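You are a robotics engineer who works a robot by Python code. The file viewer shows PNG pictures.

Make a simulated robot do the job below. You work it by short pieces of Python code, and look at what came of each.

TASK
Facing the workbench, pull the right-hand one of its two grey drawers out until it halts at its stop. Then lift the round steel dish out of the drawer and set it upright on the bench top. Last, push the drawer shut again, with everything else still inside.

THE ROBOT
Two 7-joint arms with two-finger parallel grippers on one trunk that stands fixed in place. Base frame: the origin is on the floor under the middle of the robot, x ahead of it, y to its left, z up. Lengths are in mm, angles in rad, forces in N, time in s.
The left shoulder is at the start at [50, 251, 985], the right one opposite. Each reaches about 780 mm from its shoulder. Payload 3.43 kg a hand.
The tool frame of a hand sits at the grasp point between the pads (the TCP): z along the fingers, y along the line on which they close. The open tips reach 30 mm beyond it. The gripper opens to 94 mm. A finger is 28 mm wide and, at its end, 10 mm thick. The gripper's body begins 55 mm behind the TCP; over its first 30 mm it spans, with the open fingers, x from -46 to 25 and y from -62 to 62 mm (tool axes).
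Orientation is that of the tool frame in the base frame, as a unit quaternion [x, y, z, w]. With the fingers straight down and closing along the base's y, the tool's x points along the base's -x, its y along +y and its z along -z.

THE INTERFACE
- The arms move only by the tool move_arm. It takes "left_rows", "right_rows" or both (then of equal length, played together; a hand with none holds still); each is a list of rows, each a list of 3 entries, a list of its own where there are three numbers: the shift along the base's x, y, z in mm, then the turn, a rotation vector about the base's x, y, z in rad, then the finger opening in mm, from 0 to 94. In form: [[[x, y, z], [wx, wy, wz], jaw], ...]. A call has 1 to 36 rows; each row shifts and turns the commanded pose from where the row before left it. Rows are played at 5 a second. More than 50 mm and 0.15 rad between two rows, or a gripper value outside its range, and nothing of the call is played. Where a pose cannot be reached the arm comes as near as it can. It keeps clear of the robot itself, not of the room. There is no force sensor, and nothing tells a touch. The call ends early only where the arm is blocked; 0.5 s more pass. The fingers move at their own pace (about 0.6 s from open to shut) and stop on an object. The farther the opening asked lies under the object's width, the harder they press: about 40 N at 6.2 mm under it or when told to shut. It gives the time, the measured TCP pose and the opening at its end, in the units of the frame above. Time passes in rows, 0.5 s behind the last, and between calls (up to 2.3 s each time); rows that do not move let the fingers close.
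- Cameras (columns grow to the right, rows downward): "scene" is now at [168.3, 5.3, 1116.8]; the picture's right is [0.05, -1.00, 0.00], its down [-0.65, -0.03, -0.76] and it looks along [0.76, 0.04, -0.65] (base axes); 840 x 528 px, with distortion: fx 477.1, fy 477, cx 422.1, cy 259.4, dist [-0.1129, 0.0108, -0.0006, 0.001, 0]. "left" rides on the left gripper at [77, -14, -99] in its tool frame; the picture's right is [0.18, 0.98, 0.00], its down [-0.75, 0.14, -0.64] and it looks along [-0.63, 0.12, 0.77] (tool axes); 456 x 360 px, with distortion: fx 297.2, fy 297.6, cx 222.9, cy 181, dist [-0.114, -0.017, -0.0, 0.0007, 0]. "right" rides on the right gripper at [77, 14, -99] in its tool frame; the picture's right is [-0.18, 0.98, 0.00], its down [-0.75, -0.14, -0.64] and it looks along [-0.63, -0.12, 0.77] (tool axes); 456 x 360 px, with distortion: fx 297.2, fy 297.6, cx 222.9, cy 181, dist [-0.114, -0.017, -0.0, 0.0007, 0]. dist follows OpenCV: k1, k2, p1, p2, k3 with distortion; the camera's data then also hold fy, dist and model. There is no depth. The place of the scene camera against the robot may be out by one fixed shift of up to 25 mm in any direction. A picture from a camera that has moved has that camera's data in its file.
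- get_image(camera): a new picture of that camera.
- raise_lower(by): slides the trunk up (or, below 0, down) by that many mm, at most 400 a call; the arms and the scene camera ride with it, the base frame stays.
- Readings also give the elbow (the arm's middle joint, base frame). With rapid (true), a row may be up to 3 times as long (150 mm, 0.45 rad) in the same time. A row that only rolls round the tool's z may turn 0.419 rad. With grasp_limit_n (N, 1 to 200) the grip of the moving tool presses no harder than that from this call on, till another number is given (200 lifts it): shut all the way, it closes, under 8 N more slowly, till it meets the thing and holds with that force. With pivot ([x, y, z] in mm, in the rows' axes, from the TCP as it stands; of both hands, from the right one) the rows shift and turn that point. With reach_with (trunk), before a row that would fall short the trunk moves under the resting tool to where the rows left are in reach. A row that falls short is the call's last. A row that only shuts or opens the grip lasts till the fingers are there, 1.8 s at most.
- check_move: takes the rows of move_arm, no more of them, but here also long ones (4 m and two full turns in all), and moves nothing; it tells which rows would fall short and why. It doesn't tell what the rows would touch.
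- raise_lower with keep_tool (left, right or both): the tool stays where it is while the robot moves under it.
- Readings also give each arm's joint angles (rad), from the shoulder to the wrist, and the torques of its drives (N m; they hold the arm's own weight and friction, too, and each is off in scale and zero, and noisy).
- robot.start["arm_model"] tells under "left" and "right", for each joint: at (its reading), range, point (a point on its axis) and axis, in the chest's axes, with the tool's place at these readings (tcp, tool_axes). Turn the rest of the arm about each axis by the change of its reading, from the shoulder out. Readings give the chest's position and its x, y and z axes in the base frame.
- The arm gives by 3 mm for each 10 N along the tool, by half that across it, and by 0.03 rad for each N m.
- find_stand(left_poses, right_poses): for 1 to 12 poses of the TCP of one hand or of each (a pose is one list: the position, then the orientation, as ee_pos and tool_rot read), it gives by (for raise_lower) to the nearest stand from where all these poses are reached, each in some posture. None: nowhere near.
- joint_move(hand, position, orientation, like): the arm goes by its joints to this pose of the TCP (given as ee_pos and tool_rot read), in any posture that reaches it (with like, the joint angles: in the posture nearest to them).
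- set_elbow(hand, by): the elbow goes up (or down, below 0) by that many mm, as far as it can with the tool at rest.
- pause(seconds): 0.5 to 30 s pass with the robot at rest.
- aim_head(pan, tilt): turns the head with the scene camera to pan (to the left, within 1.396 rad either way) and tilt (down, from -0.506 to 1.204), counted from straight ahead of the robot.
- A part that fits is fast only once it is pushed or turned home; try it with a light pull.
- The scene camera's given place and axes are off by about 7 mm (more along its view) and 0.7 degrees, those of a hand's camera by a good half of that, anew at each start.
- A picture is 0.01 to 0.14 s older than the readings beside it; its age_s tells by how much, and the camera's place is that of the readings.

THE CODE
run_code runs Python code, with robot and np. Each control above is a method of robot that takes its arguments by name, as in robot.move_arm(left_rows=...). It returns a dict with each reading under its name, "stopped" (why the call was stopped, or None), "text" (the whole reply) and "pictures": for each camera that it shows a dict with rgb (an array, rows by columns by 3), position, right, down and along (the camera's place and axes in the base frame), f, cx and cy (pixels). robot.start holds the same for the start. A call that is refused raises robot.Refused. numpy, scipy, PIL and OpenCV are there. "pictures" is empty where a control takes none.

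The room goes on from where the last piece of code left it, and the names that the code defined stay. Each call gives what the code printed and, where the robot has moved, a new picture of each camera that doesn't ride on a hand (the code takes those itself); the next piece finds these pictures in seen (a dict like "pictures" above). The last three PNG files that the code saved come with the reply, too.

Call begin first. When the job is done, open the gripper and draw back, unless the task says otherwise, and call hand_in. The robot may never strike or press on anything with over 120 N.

Request:
begin()

```text
The code runs in /workdir/runs/start0.
time_s: 0.0
left_ee_pos: [431.9, 190.3, 1151.5]
left_tool_rot: [-0.001, 1.0, 0.0, -0.001]
left_opening: 94.1
left_joint angles: [2.494, 0.379, -1.915, 1.061, -0.829, 2.011, -2.44]
left_joint torques: [10.57, -1.2, 3.28, -2.66, 0.14, -0.12, -0.13]
left_elbow: [226.3, 344.8, 1206.0]
right_ee_pos: [331.1, -77.9, 1188.5]
right_tool_rot: [0.0, 1.0, 0.001, 0.0]
right_opening: 94.2
right_joint angles: [2.635, 0.204, -1.777, 1.14, -0.6, 2.011, -2.089]
right_joint torques: [8.1, 1.84, 3.33, -3.9, 0.1, -0.02, 0.04]
right_elbow: [197.4, -293.1, 1240.6]
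trunk travel left (down, up): [-200.0, 232.0]
chest position: [0.2, 0.4, 983.8]
chest axes: [[1.0, -0.0002, 0.0], [0.0002, 1.0, 0.0], [0.0, 0.0, 1.0]]
head pan, tilt: [0.049, 0.705]
at 0 s; pictures: scene
```

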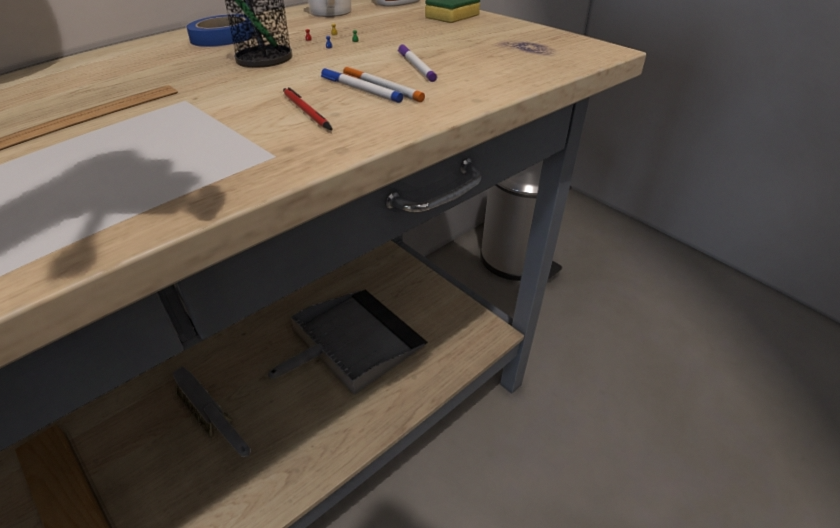

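```python
import json
from PIL import Image
print({k:v for k,v in robot.start.items() if k not in ('pictures',)})
for c in ['left','right','scene']:
    r=robot.get_image(camera=c)
    p=r['pictures'][c]
    print({k:(v if k!='rgb' else v.shape) for k,v in p.items()})
    Image.fromarray(p['rgb']).resize((p['rgb'].shape[1]*2,p['rgb'].shape[0]*2),Image.LANCZOS).save(c+'.png')
```

```text
{'stopped': None, 'text': 'time_s: 0.0\nleft_ee_pos: [431.9, 190.3, 1151.5]\nleft_tool_rot: [-0.001, 1.0, 0.0, -0.001]\nleft_opening: 94.1\nleft_joint angles: [2.494, 0.379, -1.915, 1.061, -0.829, 2.011, -2.44]\nleft_joint torques: [10.57, -1.2, 3.28, -2.66, 0.14, -0.12, -0.13]\nleft_elbow: [226.3, 344.8, 1206.0]\nright_ee_pos: [331.1, -77.9, 1188.5]\nright_tool_rot: [0.0, 1.0, 0.001, 0.0]\nright_opening: 94.2\nright_joint angles: [2.635, 0.204, -1.777, 1.14, -0.6, 2.011, -2.089]\nright_joint torques: [8.1, 1.84, 3.33, -3.9, 0.1, -0.02, 0.04]\nright_elbow: [197.4, -293.1, 1240.6]\ntrunk travel left (down, up): [-200.0, 232.0]\nchest position: [0.2, 0.4, 983.8]\nchest axes: [[1.0, -0.0002, 0.0], [0.0002, 1.0, 0.0], [0.0, 0.0, 1.0]]\nhead pan, tilt: [0.049, 0.705]', 'time_s': 0.0, 'left_ee_pos': [431.9, 190.3, 1151.5], 'left_tool_rot': [-0.001, 1.0, 0.0, -0.001], 'left_opening': 94.1, 'left_joint angles': [2.494, 0.379, -1.915, 1.061, -0.829, 2.011, -2.44], 'left_joint torques': [10.57, -1.2, 3.28, -2.66, 0.14, -0.12, -0.13], 'left_elbow': [226.3, 344.8, 1206.0], 'right_ee_pos': [331.1, -77.9, 1188.5], 'right_tool_rot': [0.0, 1.0, 0.001, 0.0], 'right_opening': 94.2, 'right_joint angles': [2.635, 0.204, -1.777, 1.14, -0.6, 2.011, -2.089], 'right_joint torques': [8.1, 1.84, 3.33, -3.9, 0.1, -0.02, 0.04], 'right_elbow': [197.4, -293.1, 1240.6], 'trunk travel left (down, up)': [-200.0, 232.0],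 'chest position': [0.2, 0.4, 983.8], 'chest axes': [[1.0, -0.0002, 0.0], [0.0002, 1.0, 0.0], [0.0, 0.0, 1.0]], 'head pan, tilt': [0.049, 0.705], 'arm_model': {'left': {'at': [2.49408, 0.37839, -1.91532, 1.06081, -0.82921, 2.00992, -2.43962], 'range': [[-1.15192, 2.96706], [-0.40143, 2.56563], [-2.56563, 2.56563], [0.03491, 2.51327], [-2.86234, 2.86234], [-2.00713, 2.00713], [-3.00197, 3.00197]], 'point': [[50.0, 186.7, 0.0], [50.0, 251.1, 0.0], [100.0, 284.1, 66.2], [226.4, 343.6, 222.0], [295.3, 304.8, 273.5], [430.7, 190.6, 356.9], [430.8, 190.6, 301.9]], 'axis': [[0.0, -1.0, 0.0], [-0.7976, 0.0, 0.6032], [-0.5606, -0.3694, -0.7412], [0.6755, 0.3138, -0.6673], [-0.6917, 0.5831, -0.426], [0.6446, 0.7645, -0.0001], [-0.0006, 0.0007, 1.0]], 'slides': [False, False, False, False, False, False, False], 'tcp': [430.8, 190.5, 166.9], 'tool_axes': [[-1.0, -0.0014, -0.0006], [-0.0014, 1.0, -0.0007], [0.0006, -0.0007, -1.0]]}, 'right': {'at': [2.63492, 0.20351, -1.77657, 1.139, -0.60057, 2.00992, -2.08916], 'range': [[-1.15192, 2.96706], [-0.40143, 2.56563], [-2.56563, 2.56563], [0.03491, 2.51327], [-2.86234, 2.86234], [-2.00713, 2.00713], [-3.00197, 3.00197]], 'point': [[50.0, -186.7, 0.0], [50.0, -251.1, 0.0], [92.4, -269.2, 76.4], [196.9, -292.1, 256.3], [244.6, -231.4, 310.4], [332.4, -77.4, 393.8], [332.4, -77.4, 338.8]], 'axis': [[0.0, -1.0, 0.0], [0.8743, 0.0, -0.4853], [0.4753, -0.2021, 0.8563], [-0.8358, 0.2001, 0.5112], [0.4484, 0.7861, 0.4254], [-0.8686, 0.4956, -0.0003], [0.0004, 0.0001, -1.0]], 'slides': [False, False, False, False, False, False, False], 'tcp': [332.5, -77.4, 203.8], 'tool_axes': [[-1.0, 0.0001, -0.0004], [0.0001, 1.0, 0.0001], [0.0004, 0.0001, -1.0]]}}}
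{'position': array([ 353.7,  174.8, 1249.5]), 'right': array([-1.863e-01,  9.825e-01, -7.000e-04]), 'down': array([0.7529, 0.1432, 0.6424]), 'along': array([ 0.6312,  0.1191, -0.7664]), 'f': 297.2, 'cx': 222.9, 'cy': 181.0, 'fy': 297.6, 'dist': array([-0.114 , -0.017 , -0.    ,  0.0007,  0.    ]), 'model': 'radial', 'age_s': 0.028, 'rgb': (360, 456, 3)}
{'position': array([ 255.9,  -63.6, 1289.8]), 'right': array([ 0.1861,  0.9826, -0.002 ]), 'down': array([ 0.7528, -0.1412,  0.643 ]), 'along': array([ 0.6314, -0.1212, -0.7659]), 'f': 297.2, 'cx': 222.9, 'cy': 181.0, 'fy': 297.6, 'dist': array([-0.114 , -0.017 , -0.    ,  0.0007,  0.    ]), 'model': 'radial', 'age_s': 0.026, 'rgb': (360, 456, 3)}
{'position': array([ 168.3,    5.3, 1116.8]), 'right': array([ 0.0488, -0.9988,  0.    ]), 'down': array([-0.647 , -0.0316, -0.7618]), 'along': array([ 0.7609,  0.0371, -0.6478]), 'f': 477.1, 'cx': 422.1, 'cy': 259.4, 'fy': 477.0, 'dist': array([-0.1129,  0.0108, -0.0006,  0.001 ,  0.    ]), 'model': 'radial', 'age_s': 0.02, 'rgb': (528, 840, 3)}
at 0 s; pictures: left.png, right.png, scene.png
```

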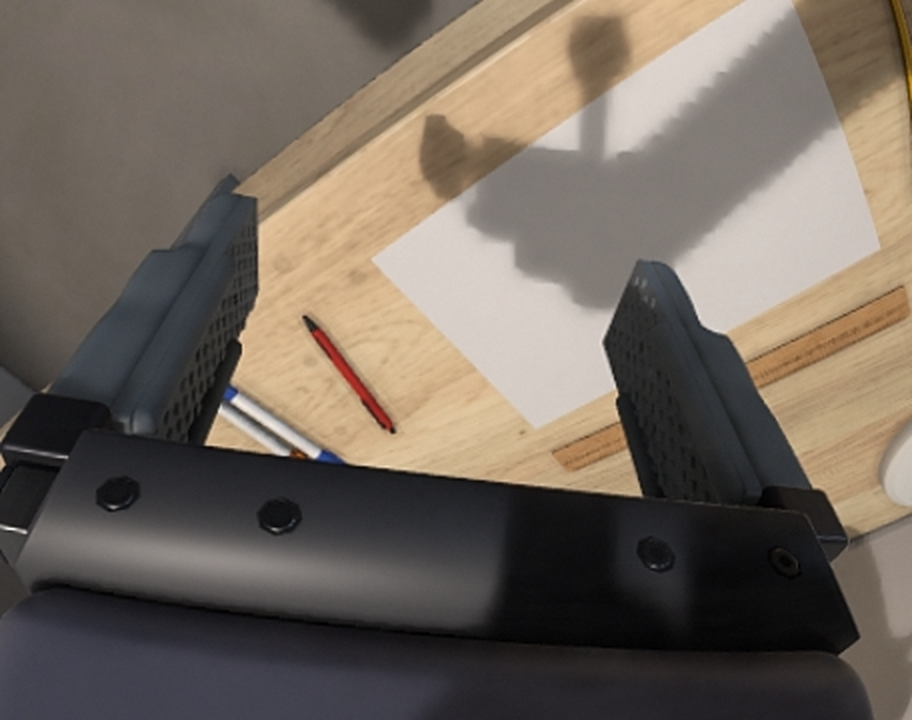

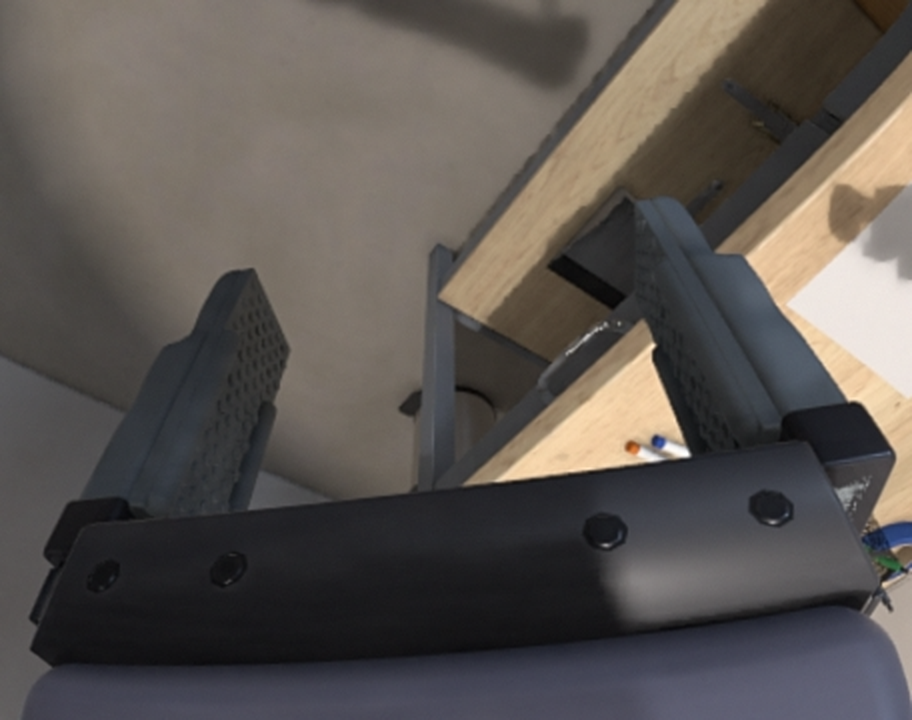

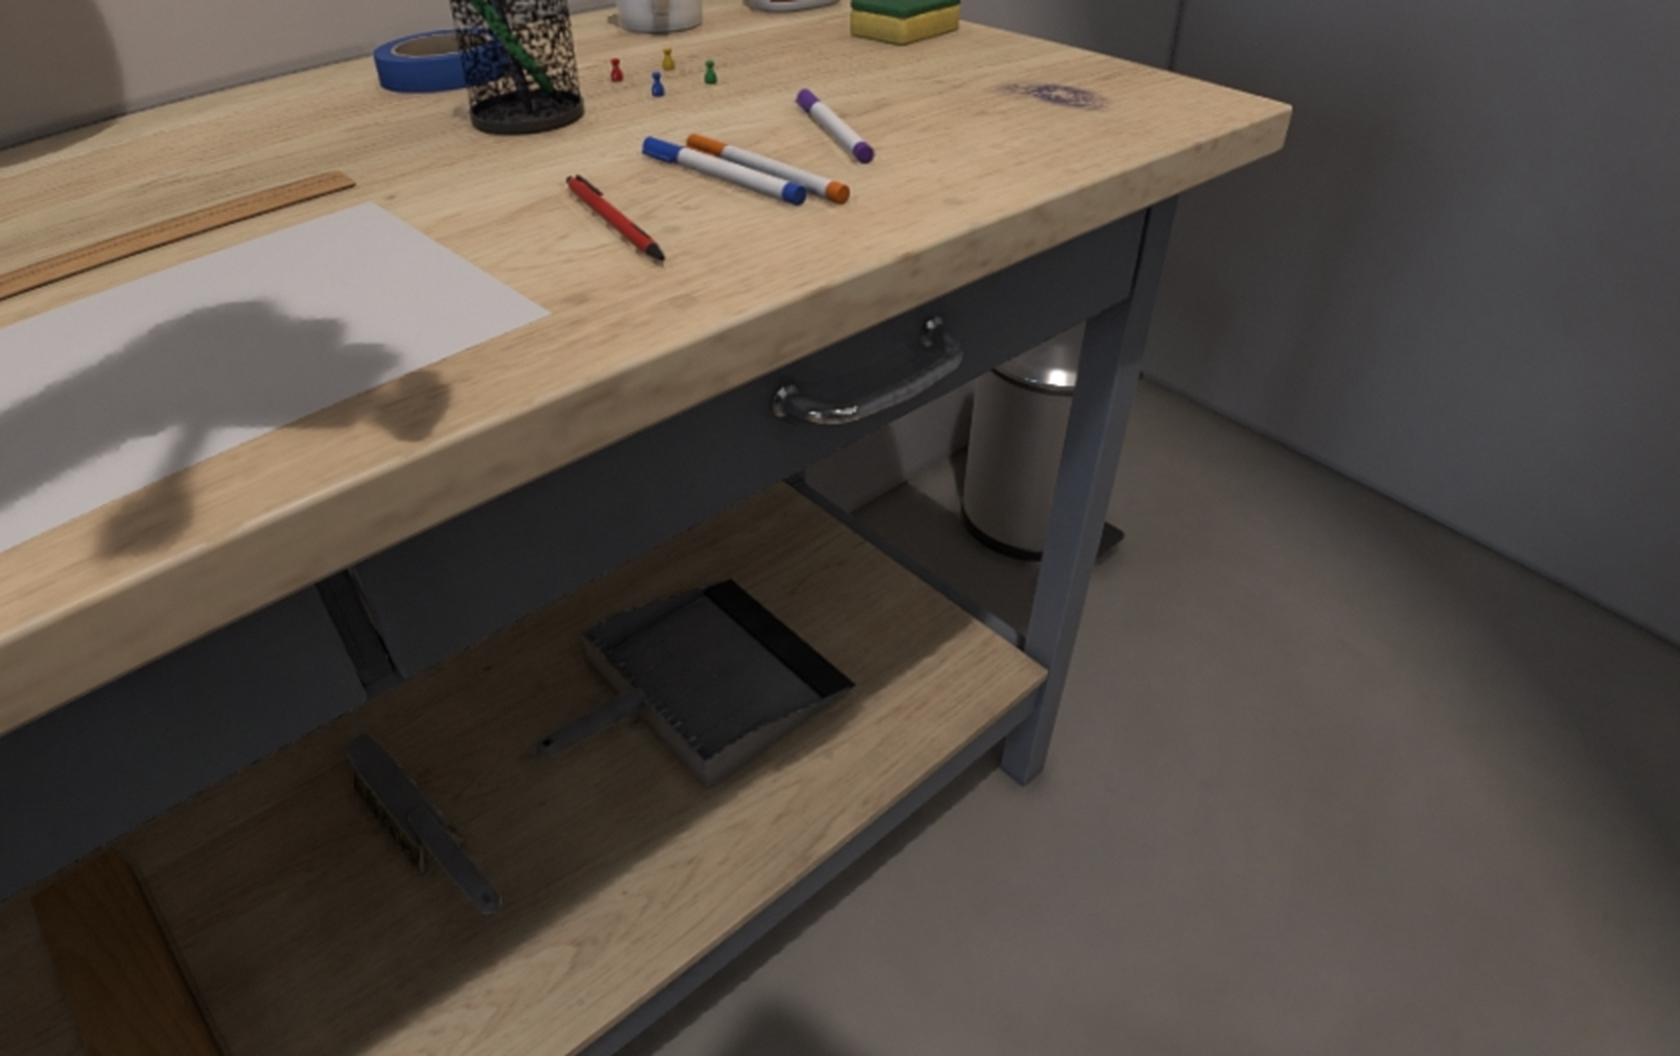

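```python
import cv2
from scipy.spatial.transform import Rotation as Rot
np.set_printoptions(precision=3,suppress=True)
def K(p): return np.array([[p['f'],0,p['cx']],[0,p.get('fy',p['f']),p['cy']],[0,0,1.]])
def Rm(p): return np.array([p['right'],p['down'],p['along']]).T
def ray(p,u,v):
    n=cv2.undistortPointsIter(np.array([[[u,v]]],float),K(p),np.array(p['dist'],float),None,None,(3,100,1e-9))[0,0]
    d=Rm(p)@np.array([n[0],n[1],1.]); return np.array(p['position'],float),d/np.linalg.norm(d)
def onz(p,u,v,z):
    o,d=ray(p,u,v); return o+d*(z-o[2])/d[2]
def proj(p,X):
    X=np.atleast_2d(np.array(X,float)); Xc=(X-p['position'])@Rm(p)
    return cv2.projectPoints(Xc,np.zeros(3),np.zeros(3),K(p),np.array(p['dist'],float))[0][:,0]
def tri(obs):
    A=np.zeros((3,3));b=np.zeros(3);rs=[]
    for p,u,v in obs:
        o,d=ray(p,u,v);M=np.eye(3)-np.outer(d,d);A+=M;b+=M@o;rs.append((o,M))
    X=np.linalg.solve(A,b)
    return X,[round(float(np.linalg.norm(M@(X-o))),1) for o,M in rs]
P={}
def snap(c,name=None,scale=2,gamma=1.0):
    p=robot.get_image(camera=c)['pictures'][c]
    name=name or c
    P[name]=p; show(p,name,scale,gamma); return p
def show(p,name,scale=2,gamma=1.0,box=None):
    im=p['rgb']
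    if box: im=im[box[1]:box[3],box[0]:box[2]]
    im=(255*(im/255.)**gamma).astype(np.uint8)
    Image.fromarray(im).resize((int(im.shape[1]*scale),int(im.shape[0]*scale)),Image.LANCZOS).save(name+'.png')
for c in ['left','right','scene']:
    P[c+'0']=robot.get_image(camera=c)['pictures'][c]
r=robot.aim_head(pan=0.7,tilt=0.6); snap('scene','s1',1.5)
r=robot.aim_head(pan=0.1,tilt=0.35); snap('scene','s2',1.5)
r=robot.aim_head(pan=-0.6,tilt=0.8); snap('scene','s3',1.5)
r=robot.aim_head(pan=0.0,tilt=0.75)
print(r['text'])
```

```text
time_s: 5.7
left_ee_pos: [431.8, 190.4, 1151.5]
left_tool_rot: [-0.001, 1.0, 0.0, -0.001]
left_opening: 94.1
left_joint angles: [2.494, 0.379, -1.915, 1.061, -0.829, 2.011, -2.44]
left_joint torques: [10.81, -1.01, 3.3, -2.7, 0.14, -0.13, -0.13]
left_elbow: [226.3, 344.8, 1206.0]
right_ee_pos: [331.1, -77.8, 1188.5]
right_tool_rot: [0.0, 1.0, 0.001, 0.0]
right_opening: 94.2
right_joint angles: [2.635, 0.204, -1.777, 1.14, -0.6, 2.011, -2.089]
right_joint torques: [8.1, 1.78, 3.25, -3.91, 0.09, -0.04, 0.04]
right_elbow: [197.4, -293.1, 1240.6]
trunk travel left (down, up): [-200.0, 232.0]
chest position: [0.2, 0.4, 983.8]
chest axes: [[1.0, 0.0, 0.0], [0.0, 1.0, 0.0], [0.0, 0.0, 1.0]]
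head pan, tilt: [-0.002, 0.749]
at 6 s; pictures: scene, s1.png, s2.png, s3.png
```

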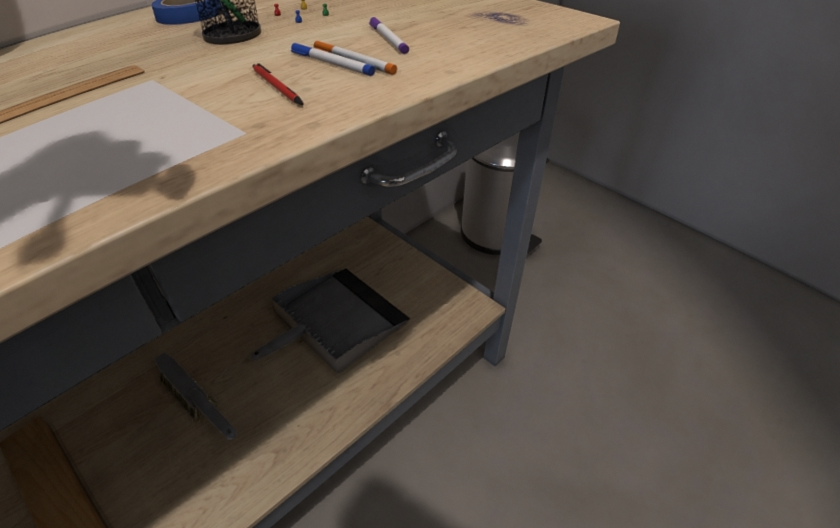

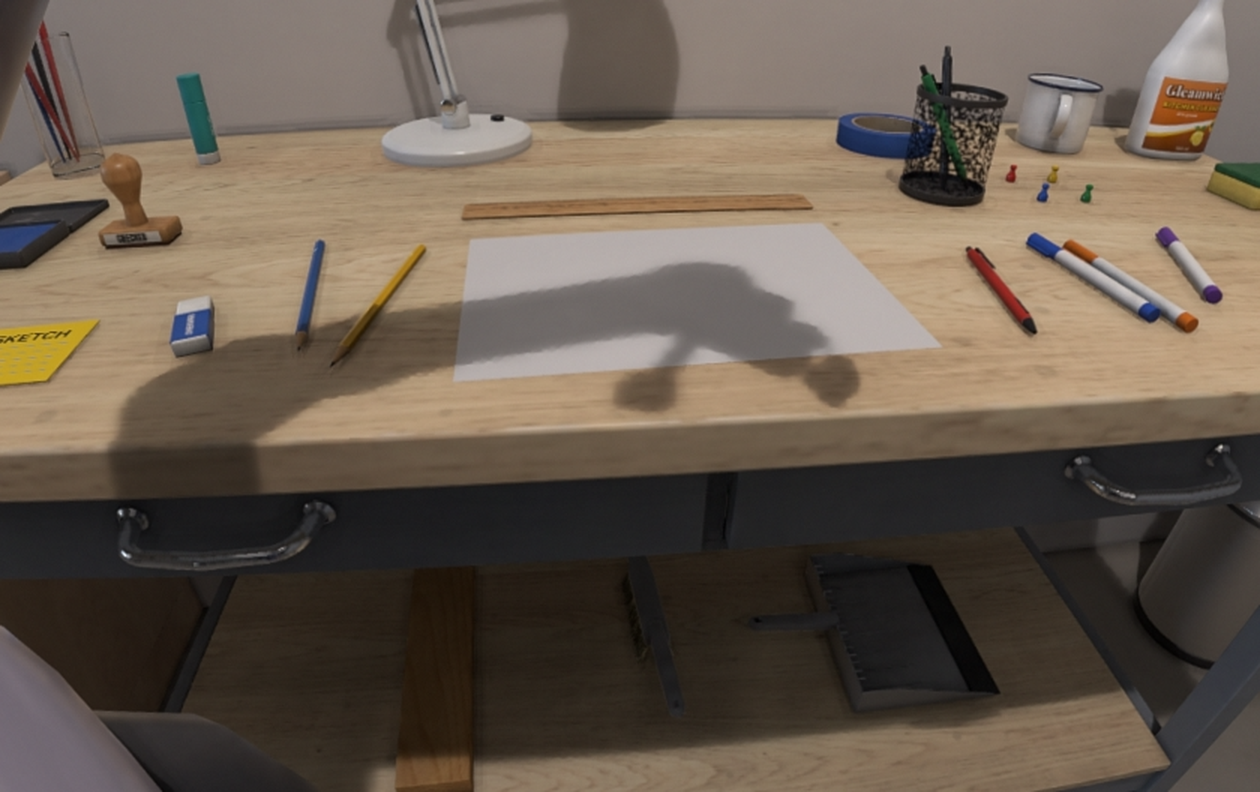

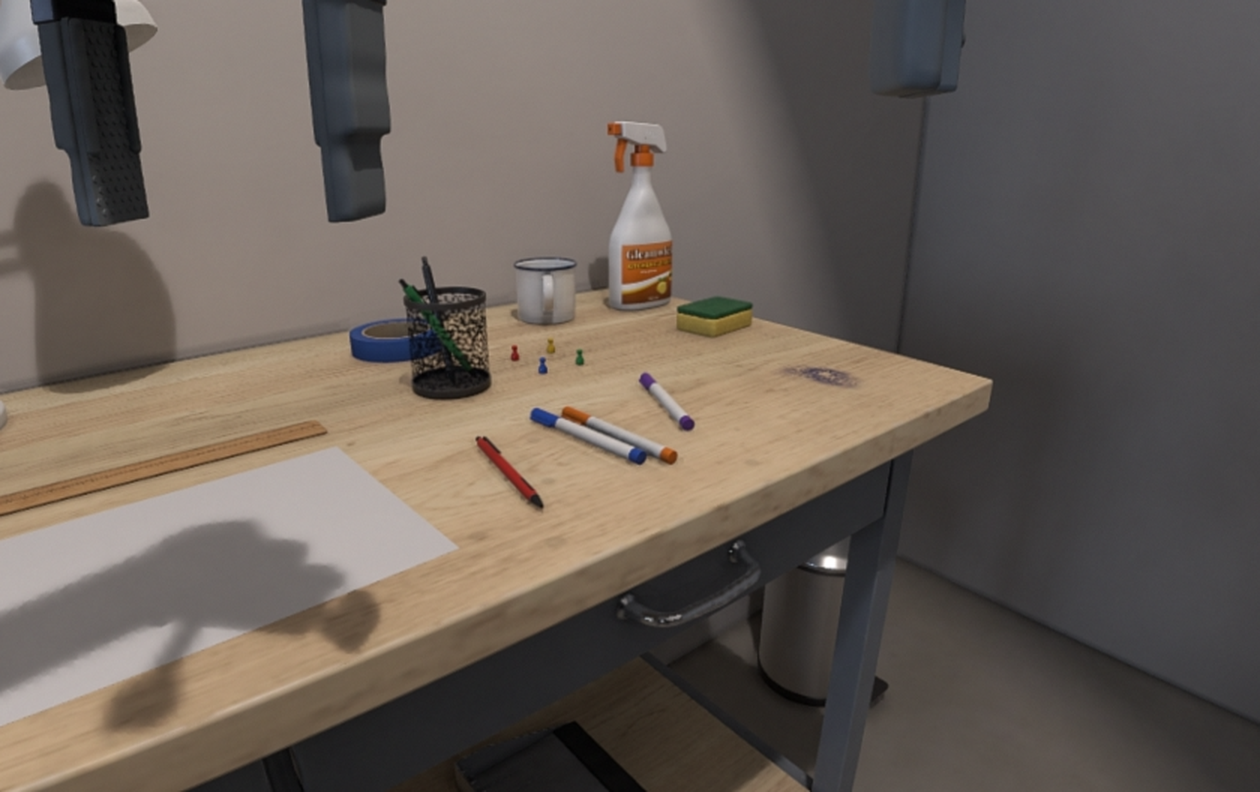

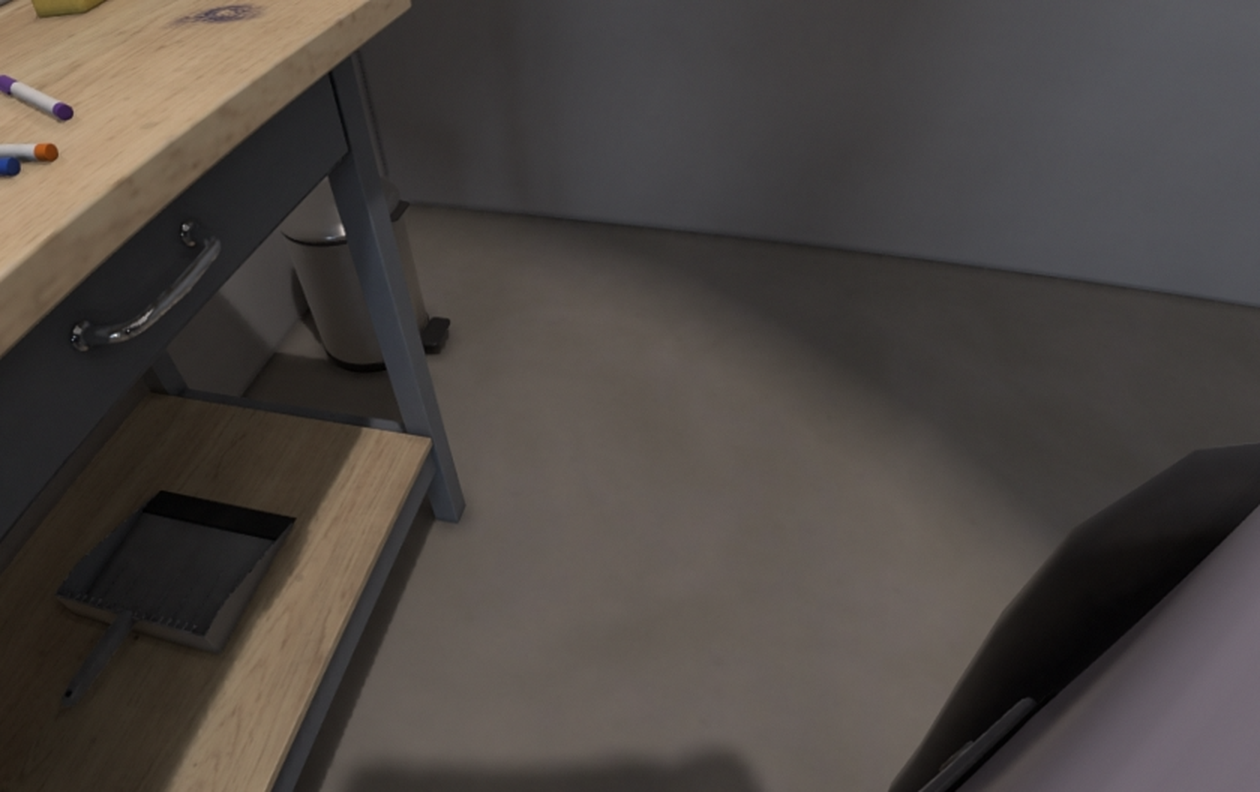

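```python
S,L,R=P['scene0'],P['left0'],P['right0']
def h(p,u,v,s=2): return (p,(u+.5)/s-.5,(v+.5)/s-.5)
print('paper corner',tri([h(S,549,314),h(L,372,259),h(R,787,304)]))
print('paper corner LR',tri([h(L,372,259),h(R,787,304)]))
print('paper corner2',tri([h(S,371,202),h(L,534,428)]))
print('pen tip',tri([h(S,663,260),h(L,305,317)]))
print('orange',tri([h(S,840,193),h(R,632,448)]))
print('blue',tri([h(S,795,194),h(R,658,441)]))
print('shelf corner',tri([h(S,1046,675),h(R,439,298)]))
print('leg foot',tri([h(S,1025,785),h(R,440,243)]))
for z in (850,870,880,900):
    print(z,[onz(*h(S,u,v),z) for u,v in [(1290,106),(900,250),(500,410),(0,635)]])
print([onz(*h(P['s1'],u,v,1.5),880) for u,v in [(454,380),(470,240),(822,224),(938,346)]])
show(R,'a',5,0.7,(230,120,360,230)); show(S,'b',6,0.7,(360,130,510,240))
```

```text
paper corner (array([562.79 , 162.716, 902.369]), [2.2, 2.2, 3.4])
paper corner LR (array([564.985, 162.342, 899.118]), [2.4, 2.4])
paper corner2 (array([689.579, 312.385, 908.975]), [0.4, 0.4])
pen tip (array([614.439, 120.502, 906.021]), [0.8, 0.8])
orange (array([715.796,  34.31 , 903.187]), [0.6, 0.6])
blue (array([709.416,  59.802, 904.437]), [1.2, 1.2])
shelf corner (array([1016.872, -226.298,  129.143]), [1.3, 1.3])
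leg foot (array([ 995.614, -223.751,  -97.695]), [0.3, 0.3])
850 [array([1121.67 , -380.957,  850.   ]), array([755.364,  -2.271, 850.   ]), array([558.821, 200.027, 850.   ]), array([390.084, 367.698, 850.   ])]
870 [array([1050.203, -352.002,  870.   ]), array([711.356,  -1.703, 870.   ]), array([529.547, 185.43 , 870.   ]), array([373.459, 340.532, 870.   ])]
880 [array([1014.47 , -337.524,  880.   ]), array([689.352,  -1.42 , 880.   ]), array([514.91 , 178.131, 880.   ]), array([365.146, 326.948, 880.   ])]
900 [array([ 943.003, -308.57 ,  900.   ]), array([645.344,  -0.852, 900.   ]), array([485.635, 163.534, 900.   ]), array([348.521, 299.782, 900.   ])]
[array([359.394, 400.269, 880.   ]), array([511.025, 571.104, 880.   ]), array([749.581, 348.   , 880.   ]), array([599.133, 180.385, 880.   ])]
at 6 s; pictures: a.png, b.png
```

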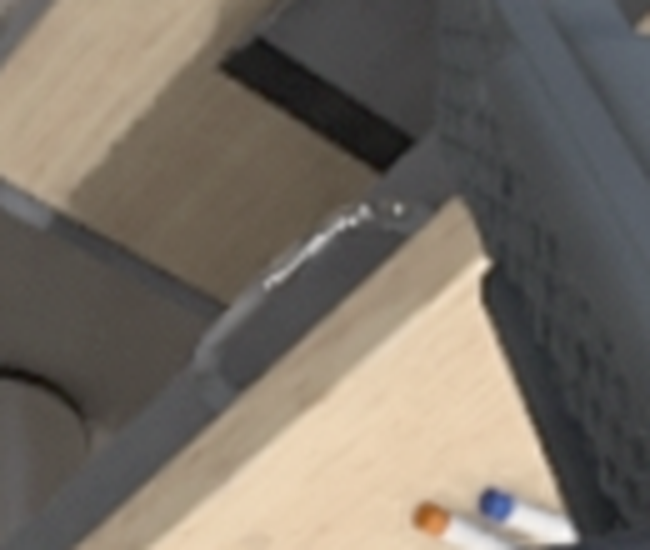

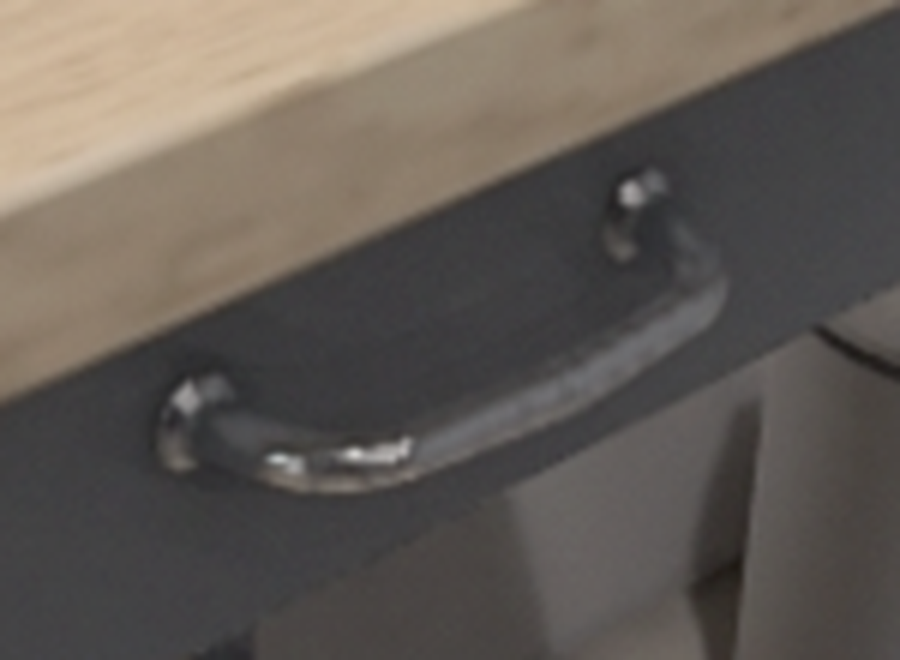

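```python
from scipy.optimize import least_squares
AM=robot.start['arm_model']
def fk(hand,q,chest=np.array([0.2,0.4,983.8])):
    m=AM[hand];Rr=np.eye(3);t=np.zeros(3);pts=[]
    for i in range(7):
        a=np.array(m['axis'][i]);a/=np.linalg.norm(a);p=np.array(m['point'][i])
        pts.append(Rr@p+t+chest)
        Ri=Rot.from_rotvec(a*(q[i]-m['at'][i])).as_matrix()
        t=Rr@(p-Ri@p)+t;Rr=Rr@Ri
    return Rr@np.array(m['tcp'])+t+chest,Rr@np.array(m['tool_axes']).T,np.array(pts)
def ik(hand,pos,Rt,q0,chest=np.array([0.2,0.4,983.8]),w=1.0):
    rg=np.array(AM[hand]['range']);q0=np.clip(q0,rg[:,0]+1e-3,rg[:,1]-1e-3)
    def f(q):
        p,Rr,_=fk(hand,q,chest)
        return np.r_[p-pos,200*Rot.from_matrix(Rr@Rt.T).as_rotvec(),w*(q-q0)]
    s=least_squares(f,q0,bounds=(rg[:,0],rg[:,1]))
    return s.x,np.linalg.norm(s.fun[:6])
def frame(z,y):
    z=np.array(z,float);z/=np.linalg.norm(z);y=np.array(y,float);y-=z*(y@z);y/=np.linalg.norm(y)
    return np.array([np.cross(y,z),y,z]).T
def quat(Rt): return Rot.from_matrix(Rt).as_quat().tolist()
ez=np.array([0,0,1.]);ang=np.radians(44.4)
n=np.array([np.cos(ang),np.sin(ang),0]);e=np.array([np.sin(ang),-np.cos(ang),0])
def h6(u,v): return (S,360+(u+.5)/6-.5,130+(v+.5)/6-.5)
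def h5(u,v): return (R,230+(u+.5)/5-.5,120+(v+.5)/5-.5)
print(tri([h6(195,420),h5(430,215)]),tri([h6(635,215),h5(225,398)]),tri([h6(705,290),h5(205,355)]))
H=np.array([660,-15,815.])
rg=np.array(AM['right']['range'])
rng=np.random.default_rng(0)
for ys in (1,-1):
  for tilt in (0,0.3):
    Rt=frame(n*np.cos(tilt)-ez*np.sin(tilt),ys*ez)
    poses=[list(H-n*d)+quat(Rt) for d in (0,100,200,300,400)]
    try: print(ys,tilt,robot.find_stand(right_poses=poses)['text'])
    except Exception as ex: print(ex)
    for d in (0,200,400):
        q,er=ik('right',H-n*d,Rt,np.array([0.5,0.5,0,1.2,0,0,0]))
        print('   ',d,q,round(er,1),fk('right',q)[2][3])
```

```text
(array([647.587,  60.73 , 800.022]), [4.2, 4.2]) (array([738.818, -30.272, 797.711]), [5.3, 5.3]) (array([709.378, -40.985, 797.464]), [1.3, 1.3])
1 0 by: -100.0
    0 [ 0.652 -0.235 -0.006  1.148  1.093 -0.706  0.374] 0.0 [ 241.659 -181.36   765.881]
    200 [ 0.173  0.316 -0.114  1.899  1.324 -0.692  0.741] 0.0 [ 118.526 -341.099  707.915]
    400 [-0.32   0.317  0.533  2.171  1.796 -1.074  0.486] 0.0 [ -21.24  -353.336  713.029]
1 0.3 by: -100.0
    0 [ 0.731 -0.263  0.001  1.207  0.617 -0.947  0.772] 0.0 [ 257.037 -173.424  783.3  ]
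    200 [ 0.287  0.3   -0.104  1.972  0.97  -1.051  1.093] 0.0 [ 149.98  -336.703  716.218]
    400 [-0.335  0.555  0.509  2.275  1.573 -1.082  0.834] 0.0 [ -14.667 -415.763  744.007]
-1 0 by: -100.0
    0 [ 0.983  0.307 -1.108  1.147 -0.368  0.065 -0.243] 0.0 [ 295.685 -323.615  830.925]
    200 [ 0.316  0.711 -0.502  1.898 -1.654  0.269  0.889] 0.1 [ 138.919 -437.777  769.131]
    400 [-0.686  0.958  0.351  2.171 -0.503  0.474 -0.132] 0.0 [ -40.025 -498.15   843.864]
-1 0.3 by: -100.0
    0 [ 1.477  0.36  -1.811  1.206  0.198 -0.078 -0.161] 0.0 [ 333.818 -337.391  952.245]
    200 [ 1.171  1.049 -1.477  1.971  0.482 -0.213 -0.729] 0.0 [ 203.426 -498.772  921.091]
    400 [-0.87   1.158  0.578  2.275 -1.043  0.397  0.565] 0.0 [ -22.432 -527.741  900.567]
at 6 s; pictures: scene
```

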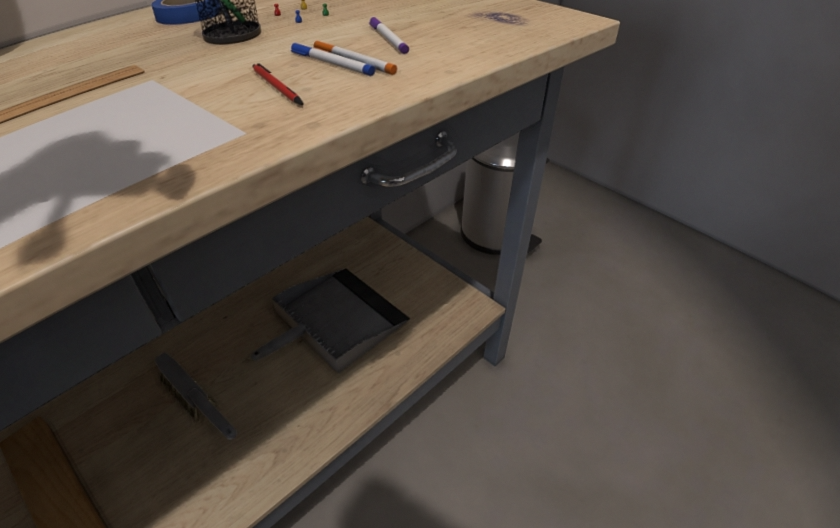

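```python
H=np.array([670,-8,800.])
ST={}
def upd(r):
    ST.update({k:v for k,v in r.items() if k not in('pictures','text')}); return r
def brief(r,hand='right'):
    upd(r)
    print('stopped:',r['stopped'],'| t',r['time_s'],'| pos',r[hand+'_ee_pos'],'rot',r[hand+'_tool_rot'],'open',r[hand+'_opening'],'\n  q',r[hand+'_joint angles'],'tau',r[hand+'_joint torques'],'elbow',r[hand+'_elbow'],'chest',r['chest position'])
Rt=frame(n*np.cos(0.3)-ez*np.sin(0.3),-ez)
p1=H-n*330+ez*90
q,er=ik('right',p1,Rt,np.array([1.0,1.0,-1.1,1.9,0,0,0]));print(p1,q,er)
q0=np.array(r['right_joint angles'])
for s in np.linspace(0,1,8):
    p,Rr,pts=fk('right',q0+(q-q0)*s);print(p,round(p@n),pts[3],pts[5])
```

```text
[ 434.224 -238.889  890.   ] [ 0.967  1.524 -1.104  2.278  1.562 -0.215 -1.675] 0.13638542453216793
[ 332.5    -77.321 1187.431] 183 [ 197.077 -291.846 1240.09 ] [ 332.626  -77.075 1377.43 ]
[ 329.234  -45.716 1155.472] 203 [ 243.325 -346.206 1190.032] [ 395.489 -132.653 1310.881]
[ 331.828  -40.648 1169.263] 209 [ 266.468 -397.377 1127.552] [ 433.597 -187.418 1234.084]
[ 368.439  -69.639 1190.31 ] 215 [ 263.425 -443.504 1063.247] [ 445.97  -239.454 1154.928]
[ 429.405 -121.698 1176.233] 222 [ 235.808 -482.885 1008.096] [ 434.078 -286.103 1081.107]
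[ 480.901 -176.949 1109.575] 220 [ 189.681 -514.031  971.456] [ 402.062 -324.373 1019.295]
[ 488.659 -218.362 1003.299] 196 [ 134.507 -535.734  959.334] [ 356.367 -351.536  973.916]
[ 434.22  -238.826  889.997] 143 [  81.446 -547.117  973.24 ] [ 304.471 -365.766  946.133]
at 6 s; pictures: none, as the robot has not moved
```

```python
q,er=ik('right',p1,Rt,np.array([0.3,0.9,-0.4,2.2,0,0,0]));print(q,er,fk('right',q)[2][3])
r=robot.joint_move(hand='right',position=p1.tolist(),orientation=quat(Rt),like=q.tolist());brief(r)
snap('right','r1',2,0.7)
```

```text
[-0.407  1.764  0.17   2.278 -0.009  0.009 -0.014] 0.02635833151989265 [  92.35  -542.044 1031.717]
stopped: None | t 11.9 | pos [434.6, -239.8, 889.5] rot [0.741, -0.312, 0.228, -0.549] open 94.2 
  q [-0.424, 1.758, 0.183, 2.274, 0.024, 0.014, -0.056] tau [6.61, 6.51, 6.04, -0.65, 0.07, 0.11, 0.0] elbow [93.2, -544.1, 1029.4] chest [-0.5, 0.1, 985.3]
at 12 s; pictures: scene, r1.png
```

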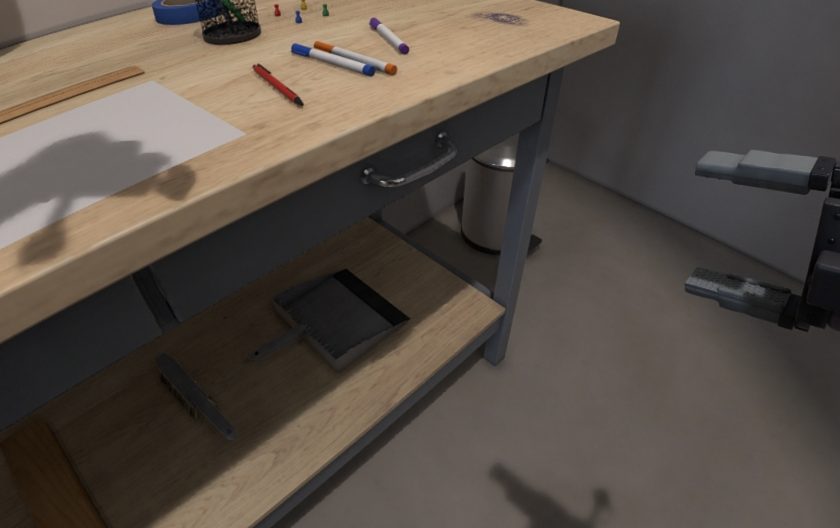

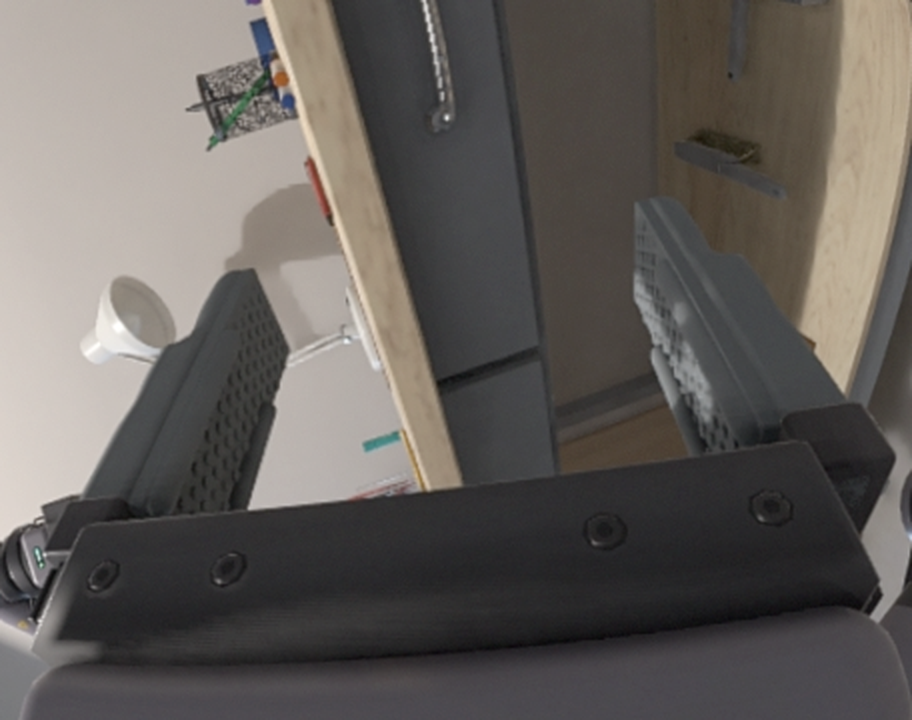

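```python
def pose(hand): return np.array(ST[hand+'_ee_pos'],float),Rot.from_quat(ST[hand+'_tool_rot']).as_matrix()
def rows_to(p0,R0,p1,R1,jaw,step=25,astep=0.1):
    d=np.array(p1,float)-p0;w=Rot.from_matrix(R1@R0.T).as_rotvec()
    N=int(max(1,np.ceil(np.linalg.norm(d)/step),np.ceil(np.linalg.norm(w)/astep)))
    return [[(d/N).tolist(),(w/N).tolist(),float(jaw)] for _ in range(N)]
def goto(hand,p1,R1=None,jaw=94,step=25,astep=0.1,check=True,quiet=False,**kw):
    p0,R0=pose(hand);R1=R0 if R1 is None else R1
    rows=rows_to(p0,R0,p1,R1,jaw,step,astep)
    while rows:
        a,rows=rows[:36],rows[36:]
        r=upd(robot.move_arm(**{hand+'_rows':a},**kw))
        if r['stopped']: break
    if not quiet or r['stopped']: brief(r,hand)
    return r
def chk(hand,way,jaw=94):
    p0,R0=pose(hand);rows=[]
    for p1,R1 in way:
        rows+=rows_to(p0,R0,p1,R1,jaw,50,0.3);p0,R0=np.array(p1,float),R1
    print(len(rows),robot.check_move(**{hand+'_rows':rows})['text'])
R0=frame(n,-ez)
chk('right',[(H-n*120+e*80+ez*40,Rt),(H-n*100,R0),(H,R0),(H-n*400,R0)])
```

```text
18 right hand would fall short: row 5, 6, 7, 8, 9 (row 5: joint 1, 2 at its end (1 is at the shoulder); short by 21.0 mm and 0.0 rad; another posture of the arm reaches the last pose; with reach_with the robot looks for a place from which the rows are in reach)
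at 12 s; pictures: scene
```

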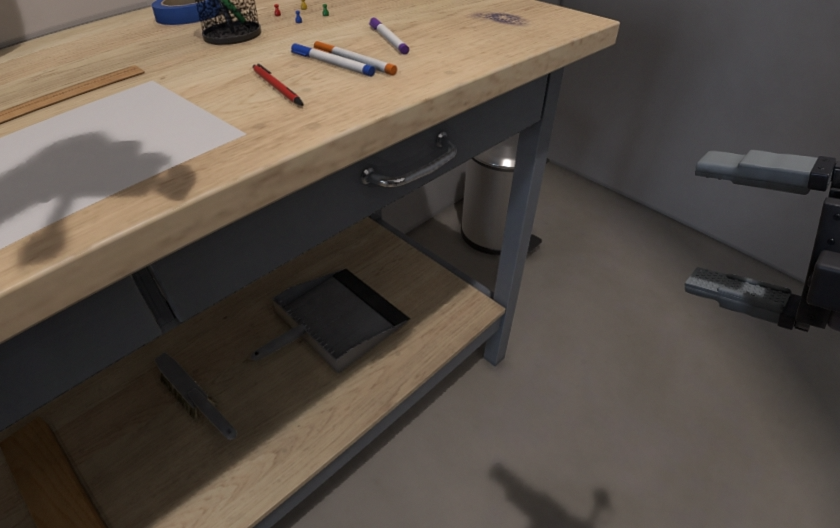

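```python
r=robot.set_elbow(hand='right',by=-180);brief(r)
chk('right',[(H-n*120+e*80+ez*40,Rt),(H-n*100,R0),(H,R0),(H-n*400,R0)])
```

```text
stopped: None | t 14.6 | pos [434.5, -238.8, 890.0] rot [0.741, -0.311, 0.229, -0.549] open 94.2 
  q [-0.44, 1.754, 0.199, 2.274, -0.058, 0.01, 0.026] tau [6.23, 6.95, 6.17, -0.38, 0.08, -0.07, 0.02] elbow [93.1, -544.4, 1030.4] chest [-0.6, 0.2, 985.3]
18 right hand would fall short: row 5, 6, 7, 8, 9 (row 5: joint 1, 2 at its end (1 is at the shoulder); short by 21.0 mm and 0.0 rad; another posture of the arm reaches the last pose; with reach_with the robot looks for a place from which the rows are in reach)
at 15 s; pictures: scene
```

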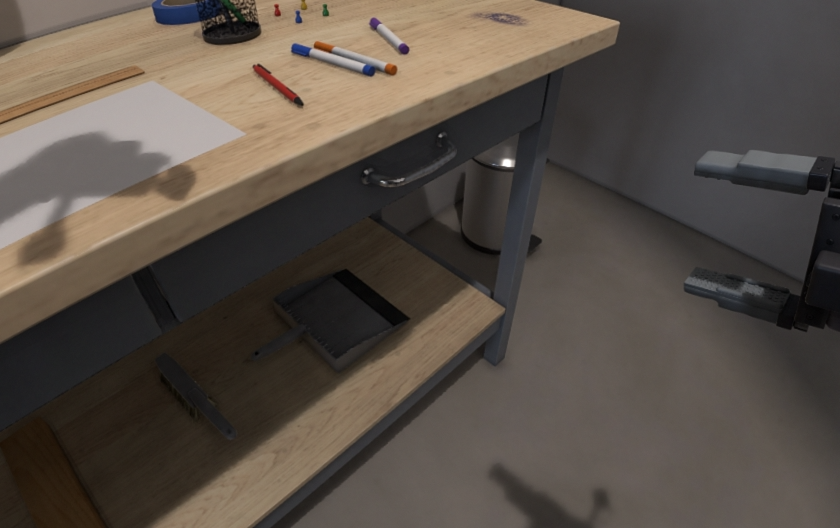

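```python
p2=H-n*200+e*60+ez*20
q,er=ik('right',p2,R0,np.array([0.2,0.55,-0.3,1.9,-1.7,0.5,0.8]));print(p2,q,er)
q0=np.array(ST['right_joint angles'])
for s in np.linspace(0,1,6):
    p,Rr,pts=fk('right',q0+(q-q0)*s);print(p,round(p@n),pts[3],pts[5])
r=robot.joint_move(hand='right',position=p2.tolist(),orientation=quat(R0),like=q.tolist());brief(r)
snap('right','r2',2,0.7)
chk('right',[(H-n*100,R0),(H,R0),(H-n*400,R0)])
```

```text
[ 569.085 -190.801  820.   ] [ 0.362  0.49  -0.234  1.668 -1.526  0.597  0.61 ] 0.006855559262682822
[ 434.747 -238.67   888.361] 144 [  92.756 -542.558 1028.092] [ 305.117 -366.101  943.654]
[ 458.958 -286.708  904.058] 127 [  64.267 -547.719  960.663] [ 315.083 -408.438  928.178]
[ 478.726 -314.209  893.79 ] 122 [  58.954 -533.139  888.38 ] [ 328.78  -430.828  897.81 ]
[ 503.788 -310.058  866.688] 143 [  76.923 -499.781  821.943] [ 353.252 -425.852  861.167]
[ 536.02  -268.518  837.252] 195 [ 113.958 -449.868  771.15 ] [ 389.974 -389.89   830.975]
[ 569.083 -190.8    820.002] 273 [ 162.268 -386.729  743.197] [ 433.378 -323.781  819.987]
stopped: None | t 17.2 | pos [568.4, -190.7, 819.9] rot [0.651, -0.276, 0.275, -0.651] open 94.2 
  q [0.625, 0.853, -0.805, 1.667, -0.665, 0.197, 0.105] tau [10.31, 4.55, 6.53, 2.97, 0.33, -0.2, 0.05] elbow [182.7, -466.2, 826.1] chest [-0.6, 0.2, 985.5]
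14 every row is in reach
at 17 s; pictures: scene, r2.png
```

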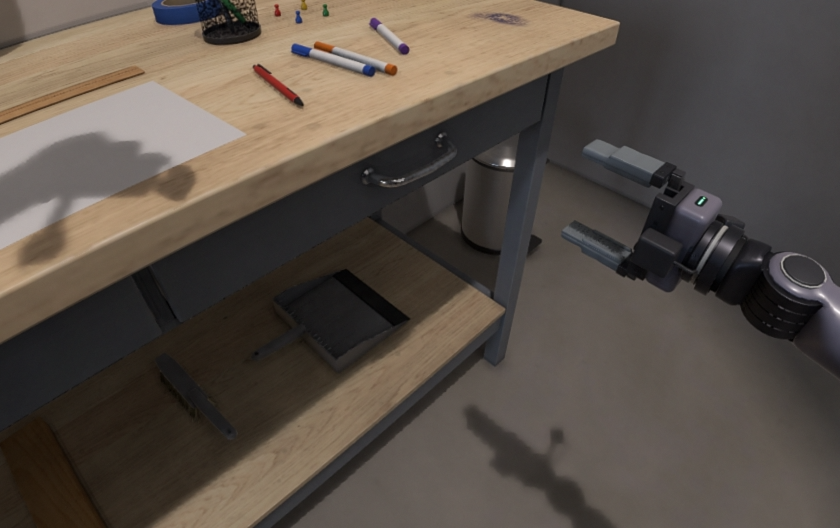

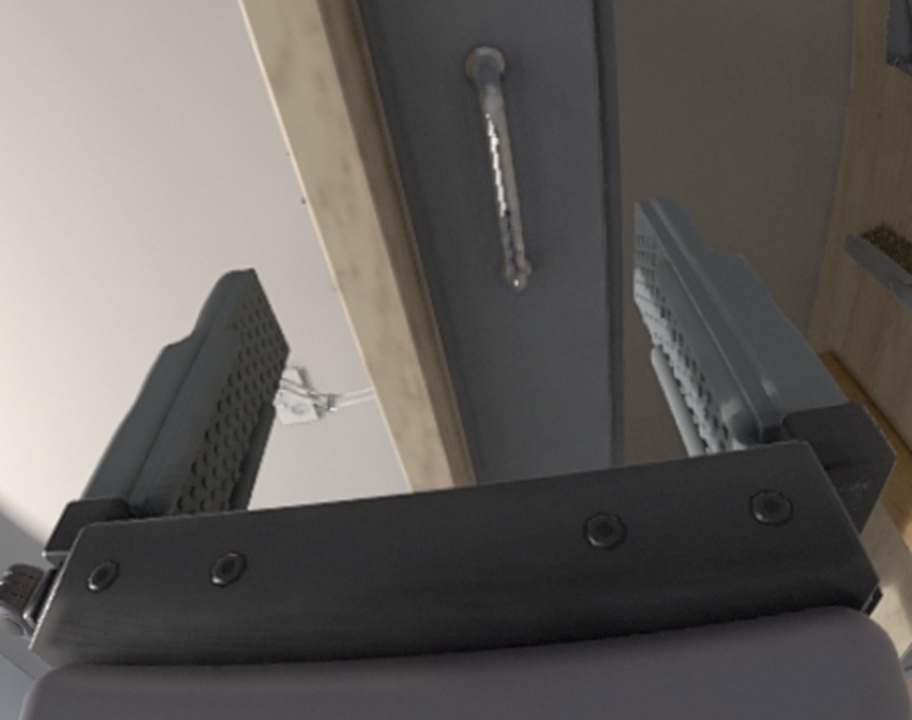

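```python
R2=P['r2']
print(tri([h(R2,485,63),h6(635,215)]),tri([h(R2,516,271),h6(195,420)]),tri([h(R2,516,271),h(P['r1'],439,119)]))
goto('right',H-n*130+e*70+ez*90,frame(n*np.cos(0.4)-ez*np.sin(0.4),-ez))
snap('right','r3',2,0.7)
goto('right',H-n*110+e*70-ez*60,frame(n*np.cos(0.2)+ez*np.sin(0.2),-ez))
snap('right','r4',2,0.7)
goto('right',H-n*100,R0)
snap('right','r5',2,0.7)
```

```text
(array([740.706, -25.243, 798.242]), [0.1, 0.1]) (array([648.49 ,  65.172, 798.897]), [1.7, 1.7]) (array([648.081,  66.516, 797.775]), [0.4, 0.4])
stopped: None | t 18.7 | pos [625.8, -148.3, 889.1] rot [0.769, -0.32, 0.213, -0.51] open 94.2 
  q [1.854, 0.733, -2.058, 1.518, -0.794, 0.143, 1.0] tau [13.77, -1.85, 6.69, -1.65, 0.11, -0.88, 0.07] elbow [276.0, -436.1, 1035.9] chest [-0.4, 0.2, 981.9]
stopped: None | t 20.5 | pos [641.7, -136.3, 741.5] rot [-0.582, 0.246, -0.3, 0.715] open 94.2 
  q [0.579, 0.204, -0.354, 0.955, -0.745, 0.682, -0.433] tau [12.46, 0.91, 2.47, 5.25, 0.58, 0.31, 0.04] elbow [226.9, -306.2, 752.3] chest [-0.1, 1.0, 984.8]
stopped: None | t 21.8 | pos [597.6, -78.9, 799.8] rot [0.652, -0.276, 0.273, -0.651] open 94.2 
  q [0.796, 0.574, -1.038, 1.511, -0.88, 0.012, 0.251] tau [11.74, 0.43, 6.53, 2.91, 0.14, -0.21, -0.03] elbow [243.5, -397.9, 810.5] chest [-0.0, 0.9, 984.7]
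at 22 s; pictures: scene, r3.png, r4.png, r5.png
```

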